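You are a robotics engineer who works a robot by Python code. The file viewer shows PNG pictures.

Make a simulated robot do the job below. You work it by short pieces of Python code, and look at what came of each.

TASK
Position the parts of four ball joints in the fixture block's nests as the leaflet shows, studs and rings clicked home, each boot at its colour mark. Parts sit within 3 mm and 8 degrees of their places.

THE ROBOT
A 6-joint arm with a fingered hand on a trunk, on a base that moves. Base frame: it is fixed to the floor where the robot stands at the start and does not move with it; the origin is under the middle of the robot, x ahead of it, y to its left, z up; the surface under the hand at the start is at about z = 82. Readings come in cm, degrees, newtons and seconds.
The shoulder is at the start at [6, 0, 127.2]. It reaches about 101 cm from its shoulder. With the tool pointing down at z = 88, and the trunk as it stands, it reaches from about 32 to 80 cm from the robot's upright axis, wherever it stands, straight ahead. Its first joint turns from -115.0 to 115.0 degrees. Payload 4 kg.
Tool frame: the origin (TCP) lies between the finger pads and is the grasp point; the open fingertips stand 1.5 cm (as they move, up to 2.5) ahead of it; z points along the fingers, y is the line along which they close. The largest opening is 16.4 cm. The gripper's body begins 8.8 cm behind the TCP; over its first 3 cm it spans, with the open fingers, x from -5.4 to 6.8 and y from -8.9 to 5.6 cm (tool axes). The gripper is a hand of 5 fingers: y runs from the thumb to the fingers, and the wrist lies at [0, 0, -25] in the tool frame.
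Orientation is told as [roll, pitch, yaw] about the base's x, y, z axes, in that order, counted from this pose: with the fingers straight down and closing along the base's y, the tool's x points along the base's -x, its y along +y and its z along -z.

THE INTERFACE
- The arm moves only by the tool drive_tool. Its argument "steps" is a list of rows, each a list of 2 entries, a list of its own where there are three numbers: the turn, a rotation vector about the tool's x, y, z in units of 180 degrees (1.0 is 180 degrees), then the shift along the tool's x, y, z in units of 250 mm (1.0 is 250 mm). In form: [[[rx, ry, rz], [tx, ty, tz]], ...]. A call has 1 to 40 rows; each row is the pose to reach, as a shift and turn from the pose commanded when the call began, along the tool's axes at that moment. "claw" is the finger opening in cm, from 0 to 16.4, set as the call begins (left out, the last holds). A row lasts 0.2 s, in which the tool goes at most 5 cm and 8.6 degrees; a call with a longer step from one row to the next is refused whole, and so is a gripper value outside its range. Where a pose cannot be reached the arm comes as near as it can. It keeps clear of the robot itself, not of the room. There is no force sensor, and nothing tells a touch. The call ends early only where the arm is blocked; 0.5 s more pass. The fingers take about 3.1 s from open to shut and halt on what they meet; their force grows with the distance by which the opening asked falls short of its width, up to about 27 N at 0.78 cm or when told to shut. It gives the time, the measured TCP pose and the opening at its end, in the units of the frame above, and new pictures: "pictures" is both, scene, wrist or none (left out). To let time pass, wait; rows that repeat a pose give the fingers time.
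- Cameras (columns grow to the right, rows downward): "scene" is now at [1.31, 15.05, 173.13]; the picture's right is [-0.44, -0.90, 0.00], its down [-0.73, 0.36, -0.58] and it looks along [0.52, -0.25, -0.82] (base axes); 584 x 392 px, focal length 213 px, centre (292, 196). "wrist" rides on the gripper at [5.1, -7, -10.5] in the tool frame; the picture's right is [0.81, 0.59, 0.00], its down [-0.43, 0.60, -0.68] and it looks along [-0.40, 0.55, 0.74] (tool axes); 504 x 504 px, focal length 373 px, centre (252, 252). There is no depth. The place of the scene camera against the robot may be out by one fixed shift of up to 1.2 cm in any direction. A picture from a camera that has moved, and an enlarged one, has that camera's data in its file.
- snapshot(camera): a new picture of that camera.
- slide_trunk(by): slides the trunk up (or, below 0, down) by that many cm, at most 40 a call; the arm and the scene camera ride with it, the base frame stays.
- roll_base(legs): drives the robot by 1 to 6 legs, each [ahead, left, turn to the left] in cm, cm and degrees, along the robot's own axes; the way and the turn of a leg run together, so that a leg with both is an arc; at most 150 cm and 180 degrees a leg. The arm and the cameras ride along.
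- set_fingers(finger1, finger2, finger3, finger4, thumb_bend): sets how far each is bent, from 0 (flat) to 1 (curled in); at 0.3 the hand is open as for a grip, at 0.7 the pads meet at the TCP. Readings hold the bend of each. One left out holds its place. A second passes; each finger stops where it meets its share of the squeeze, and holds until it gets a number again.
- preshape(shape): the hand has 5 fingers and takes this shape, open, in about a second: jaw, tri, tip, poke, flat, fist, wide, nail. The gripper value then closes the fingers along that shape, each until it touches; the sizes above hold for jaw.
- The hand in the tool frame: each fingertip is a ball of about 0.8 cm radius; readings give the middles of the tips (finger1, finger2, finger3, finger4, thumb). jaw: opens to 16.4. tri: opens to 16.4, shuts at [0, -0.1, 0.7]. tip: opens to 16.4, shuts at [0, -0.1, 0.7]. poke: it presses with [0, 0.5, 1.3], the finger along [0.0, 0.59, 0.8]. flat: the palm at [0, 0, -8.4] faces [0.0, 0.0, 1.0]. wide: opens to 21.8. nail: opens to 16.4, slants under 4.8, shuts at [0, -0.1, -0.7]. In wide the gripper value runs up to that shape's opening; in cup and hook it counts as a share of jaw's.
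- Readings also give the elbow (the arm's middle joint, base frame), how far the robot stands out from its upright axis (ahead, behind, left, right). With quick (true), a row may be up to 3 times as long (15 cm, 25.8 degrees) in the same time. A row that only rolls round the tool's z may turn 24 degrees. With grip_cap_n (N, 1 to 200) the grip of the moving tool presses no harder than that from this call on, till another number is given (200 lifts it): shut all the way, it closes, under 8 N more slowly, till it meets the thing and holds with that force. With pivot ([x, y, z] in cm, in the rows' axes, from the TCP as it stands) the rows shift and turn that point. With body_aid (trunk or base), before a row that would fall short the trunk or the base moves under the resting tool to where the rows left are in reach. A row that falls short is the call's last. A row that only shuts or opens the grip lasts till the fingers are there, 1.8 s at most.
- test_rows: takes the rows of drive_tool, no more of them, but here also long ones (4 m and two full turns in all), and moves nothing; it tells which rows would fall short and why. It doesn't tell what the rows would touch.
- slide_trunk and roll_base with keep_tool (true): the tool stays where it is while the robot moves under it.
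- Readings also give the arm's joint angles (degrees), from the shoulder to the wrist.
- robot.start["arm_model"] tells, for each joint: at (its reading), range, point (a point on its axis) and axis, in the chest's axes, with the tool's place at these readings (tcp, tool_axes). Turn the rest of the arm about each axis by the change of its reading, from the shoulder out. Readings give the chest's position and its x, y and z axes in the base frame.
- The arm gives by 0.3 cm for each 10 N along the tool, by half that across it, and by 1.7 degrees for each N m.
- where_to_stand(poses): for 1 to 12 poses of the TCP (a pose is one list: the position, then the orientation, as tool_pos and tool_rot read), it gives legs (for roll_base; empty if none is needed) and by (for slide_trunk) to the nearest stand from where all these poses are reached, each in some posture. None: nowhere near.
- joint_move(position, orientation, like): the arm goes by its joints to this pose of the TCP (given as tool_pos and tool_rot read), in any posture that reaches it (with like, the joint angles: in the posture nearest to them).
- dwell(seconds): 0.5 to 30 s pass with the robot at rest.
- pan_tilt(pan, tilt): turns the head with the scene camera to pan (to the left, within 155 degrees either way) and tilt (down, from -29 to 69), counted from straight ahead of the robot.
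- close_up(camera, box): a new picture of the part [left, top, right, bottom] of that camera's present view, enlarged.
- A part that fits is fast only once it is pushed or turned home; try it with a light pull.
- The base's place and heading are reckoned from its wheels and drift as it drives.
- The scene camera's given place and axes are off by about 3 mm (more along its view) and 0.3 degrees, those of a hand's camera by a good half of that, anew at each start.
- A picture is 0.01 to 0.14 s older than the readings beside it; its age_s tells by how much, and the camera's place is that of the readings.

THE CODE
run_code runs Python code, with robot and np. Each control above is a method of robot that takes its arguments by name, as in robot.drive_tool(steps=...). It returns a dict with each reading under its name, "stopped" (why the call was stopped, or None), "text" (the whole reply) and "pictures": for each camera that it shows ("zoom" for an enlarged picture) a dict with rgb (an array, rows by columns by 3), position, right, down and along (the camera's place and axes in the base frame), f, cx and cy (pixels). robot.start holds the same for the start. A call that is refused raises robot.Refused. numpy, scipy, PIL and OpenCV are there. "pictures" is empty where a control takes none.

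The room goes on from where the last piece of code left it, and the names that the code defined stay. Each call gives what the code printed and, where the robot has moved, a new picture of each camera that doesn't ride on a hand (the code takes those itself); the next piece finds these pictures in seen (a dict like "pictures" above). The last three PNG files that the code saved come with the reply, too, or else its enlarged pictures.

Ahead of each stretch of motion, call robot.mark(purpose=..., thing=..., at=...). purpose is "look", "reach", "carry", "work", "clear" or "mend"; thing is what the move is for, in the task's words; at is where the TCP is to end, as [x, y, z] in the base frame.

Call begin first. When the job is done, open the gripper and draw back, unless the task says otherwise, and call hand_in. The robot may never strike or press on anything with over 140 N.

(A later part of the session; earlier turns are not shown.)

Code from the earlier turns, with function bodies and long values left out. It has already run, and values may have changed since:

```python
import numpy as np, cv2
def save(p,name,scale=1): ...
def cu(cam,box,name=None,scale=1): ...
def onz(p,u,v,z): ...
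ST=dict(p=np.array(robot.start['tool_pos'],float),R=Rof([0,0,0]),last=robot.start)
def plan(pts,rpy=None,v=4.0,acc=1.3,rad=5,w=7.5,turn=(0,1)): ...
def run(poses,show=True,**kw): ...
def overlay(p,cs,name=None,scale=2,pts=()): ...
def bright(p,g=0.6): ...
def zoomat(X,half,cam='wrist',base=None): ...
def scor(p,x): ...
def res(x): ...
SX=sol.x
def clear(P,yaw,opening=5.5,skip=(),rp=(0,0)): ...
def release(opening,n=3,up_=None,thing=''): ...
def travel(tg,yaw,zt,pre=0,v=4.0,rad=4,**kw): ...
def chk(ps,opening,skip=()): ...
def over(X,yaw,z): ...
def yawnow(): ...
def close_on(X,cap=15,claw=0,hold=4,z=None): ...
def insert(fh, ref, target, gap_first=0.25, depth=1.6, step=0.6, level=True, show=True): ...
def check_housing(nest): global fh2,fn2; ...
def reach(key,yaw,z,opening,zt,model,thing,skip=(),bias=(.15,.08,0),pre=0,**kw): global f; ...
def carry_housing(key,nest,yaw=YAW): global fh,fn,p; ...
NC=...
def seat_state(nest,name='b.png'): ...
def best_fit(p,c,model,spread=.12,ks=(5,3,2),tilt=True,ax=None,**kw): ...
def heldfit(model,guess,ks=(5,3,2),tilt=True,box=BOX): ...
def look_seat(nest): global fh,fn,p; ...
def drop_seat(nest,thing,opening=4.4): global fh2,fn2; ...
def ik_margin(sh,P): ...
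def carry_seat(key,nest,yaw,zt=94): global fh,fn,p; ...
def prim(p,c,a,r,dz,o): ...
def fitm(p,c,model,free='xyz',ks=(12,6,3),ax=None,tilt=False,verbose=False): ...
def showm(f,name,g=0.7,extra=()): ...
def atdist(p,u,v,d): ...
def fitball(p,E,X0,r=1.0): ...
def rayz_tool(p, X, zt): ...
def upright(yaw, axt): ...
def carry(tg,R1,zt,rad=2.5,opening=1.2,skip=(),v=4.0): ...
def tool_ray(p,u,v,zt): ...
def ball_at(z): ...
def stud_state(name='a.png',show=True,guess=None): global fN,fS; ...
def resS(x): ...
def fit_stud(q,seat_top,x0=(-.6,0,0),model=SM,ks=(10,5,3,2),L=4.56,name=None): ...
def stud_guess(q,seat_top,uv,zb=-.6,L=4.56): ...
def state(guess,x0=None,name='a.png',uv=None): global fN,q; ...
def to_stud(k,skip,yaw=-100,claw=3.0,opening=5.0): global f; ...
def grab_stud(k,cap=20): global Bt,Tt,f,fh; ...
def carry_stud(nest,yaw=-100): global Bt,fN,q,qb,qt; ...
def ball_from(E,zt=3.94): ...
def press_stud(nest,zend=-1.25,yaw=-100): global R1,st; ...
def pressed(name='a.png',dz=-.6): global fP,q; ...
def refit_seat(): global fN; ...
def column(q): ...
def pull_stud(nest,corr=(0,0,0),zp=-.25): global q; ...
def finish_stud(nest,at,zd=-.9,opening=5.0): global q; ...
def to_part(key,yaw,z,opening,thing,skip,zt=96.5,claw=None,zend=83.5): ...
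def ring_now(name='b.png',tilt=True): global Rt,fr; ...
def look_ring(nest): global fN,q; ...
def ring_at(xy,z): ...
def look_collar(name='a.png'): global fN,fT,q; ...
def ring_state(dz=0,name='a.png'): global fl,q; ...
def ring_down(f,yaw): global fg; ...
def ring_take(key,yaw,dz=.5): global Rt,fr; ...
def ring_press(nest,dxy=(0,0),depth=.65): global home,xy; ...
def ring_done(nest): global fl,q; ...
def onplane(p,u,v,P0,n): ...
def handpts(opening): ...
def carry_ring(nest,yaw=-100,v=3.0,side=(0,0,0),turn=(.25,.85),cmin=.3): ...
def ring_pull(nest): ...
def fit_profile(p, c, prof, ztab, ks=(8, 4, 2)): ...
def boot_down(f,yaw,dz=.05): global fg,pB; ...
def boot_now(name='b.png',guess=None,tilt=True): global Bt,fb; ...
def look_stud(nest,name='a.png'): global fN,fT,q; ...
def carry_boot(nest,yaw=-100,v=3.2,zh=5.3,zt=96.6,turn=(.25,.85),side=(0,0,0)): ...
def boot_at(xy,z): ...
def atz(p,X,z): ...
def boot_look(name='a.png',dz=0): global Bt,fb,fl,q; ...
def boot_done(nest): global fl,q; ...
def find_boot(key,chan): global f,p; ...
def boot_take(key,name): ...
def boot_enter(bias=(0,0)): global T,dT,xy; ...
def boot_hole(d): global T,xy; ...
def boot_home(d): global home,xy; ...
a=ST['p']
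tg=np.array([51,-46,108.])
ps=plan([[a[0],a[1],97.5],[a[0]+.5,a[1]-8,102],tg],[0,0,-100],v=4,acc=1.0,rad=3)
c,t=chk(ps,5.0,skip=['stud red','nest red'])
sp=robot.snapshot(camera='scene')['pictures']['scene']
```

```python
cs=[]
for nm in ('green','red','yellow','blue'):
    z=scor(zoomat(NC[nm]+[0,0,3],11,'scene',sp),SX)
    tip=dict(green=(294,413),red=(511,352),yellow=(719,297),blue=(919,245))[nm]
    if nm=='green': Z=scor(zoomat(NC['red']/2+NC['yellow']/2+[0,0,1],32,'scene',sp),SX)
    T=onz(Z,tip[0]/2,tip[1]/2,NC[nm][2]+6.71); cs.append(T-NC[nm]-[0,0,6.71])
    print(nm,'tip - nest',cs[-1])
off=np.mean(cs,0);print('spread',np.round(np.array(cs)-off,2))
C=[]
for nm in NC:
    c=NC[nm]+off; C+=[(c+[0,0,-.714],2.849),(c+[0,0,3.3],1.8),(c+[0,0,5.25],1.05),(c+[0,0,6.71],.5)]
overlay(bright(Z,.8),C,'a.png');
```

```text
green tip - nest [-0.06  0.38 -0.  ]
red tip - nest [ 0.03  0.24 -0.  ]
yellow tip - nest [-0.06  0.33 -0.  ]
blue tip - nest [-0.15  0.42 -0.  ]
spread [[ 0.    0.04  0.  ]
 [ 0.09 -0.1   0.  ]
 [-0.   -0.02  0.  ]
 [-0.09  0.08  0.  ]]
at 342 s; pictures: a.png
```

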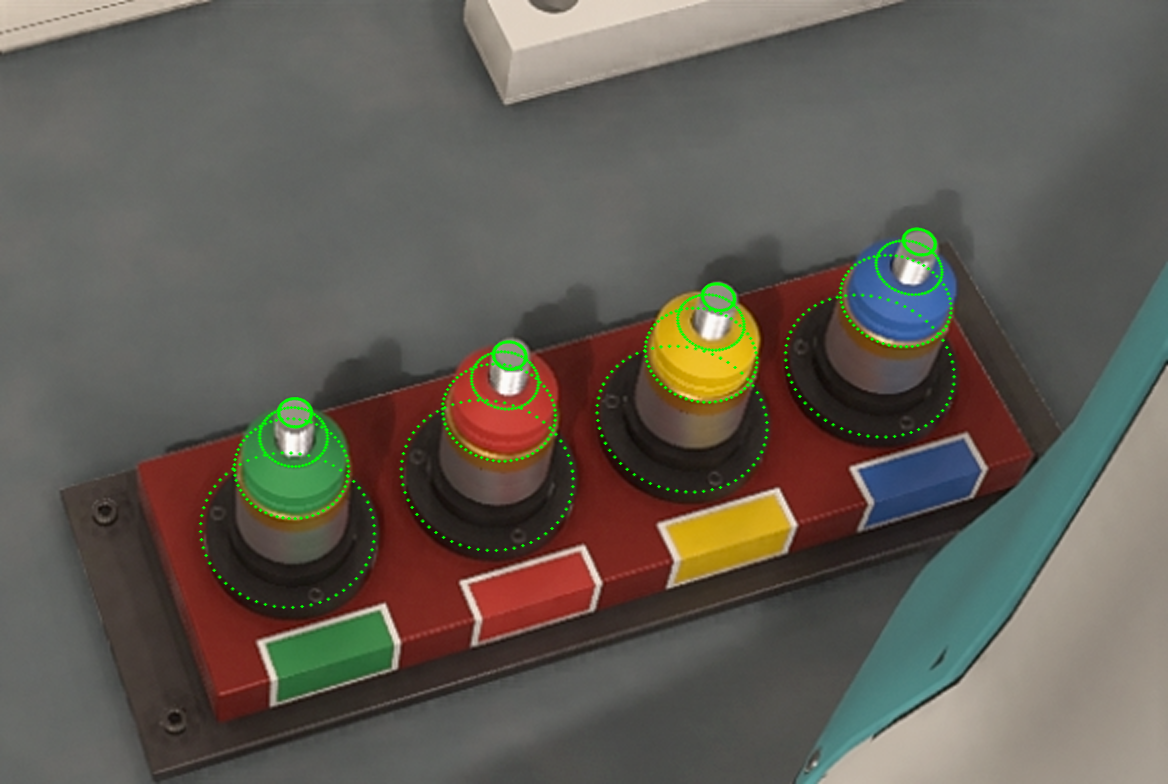

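Request:
hand_in()

```text
Handed in.
```

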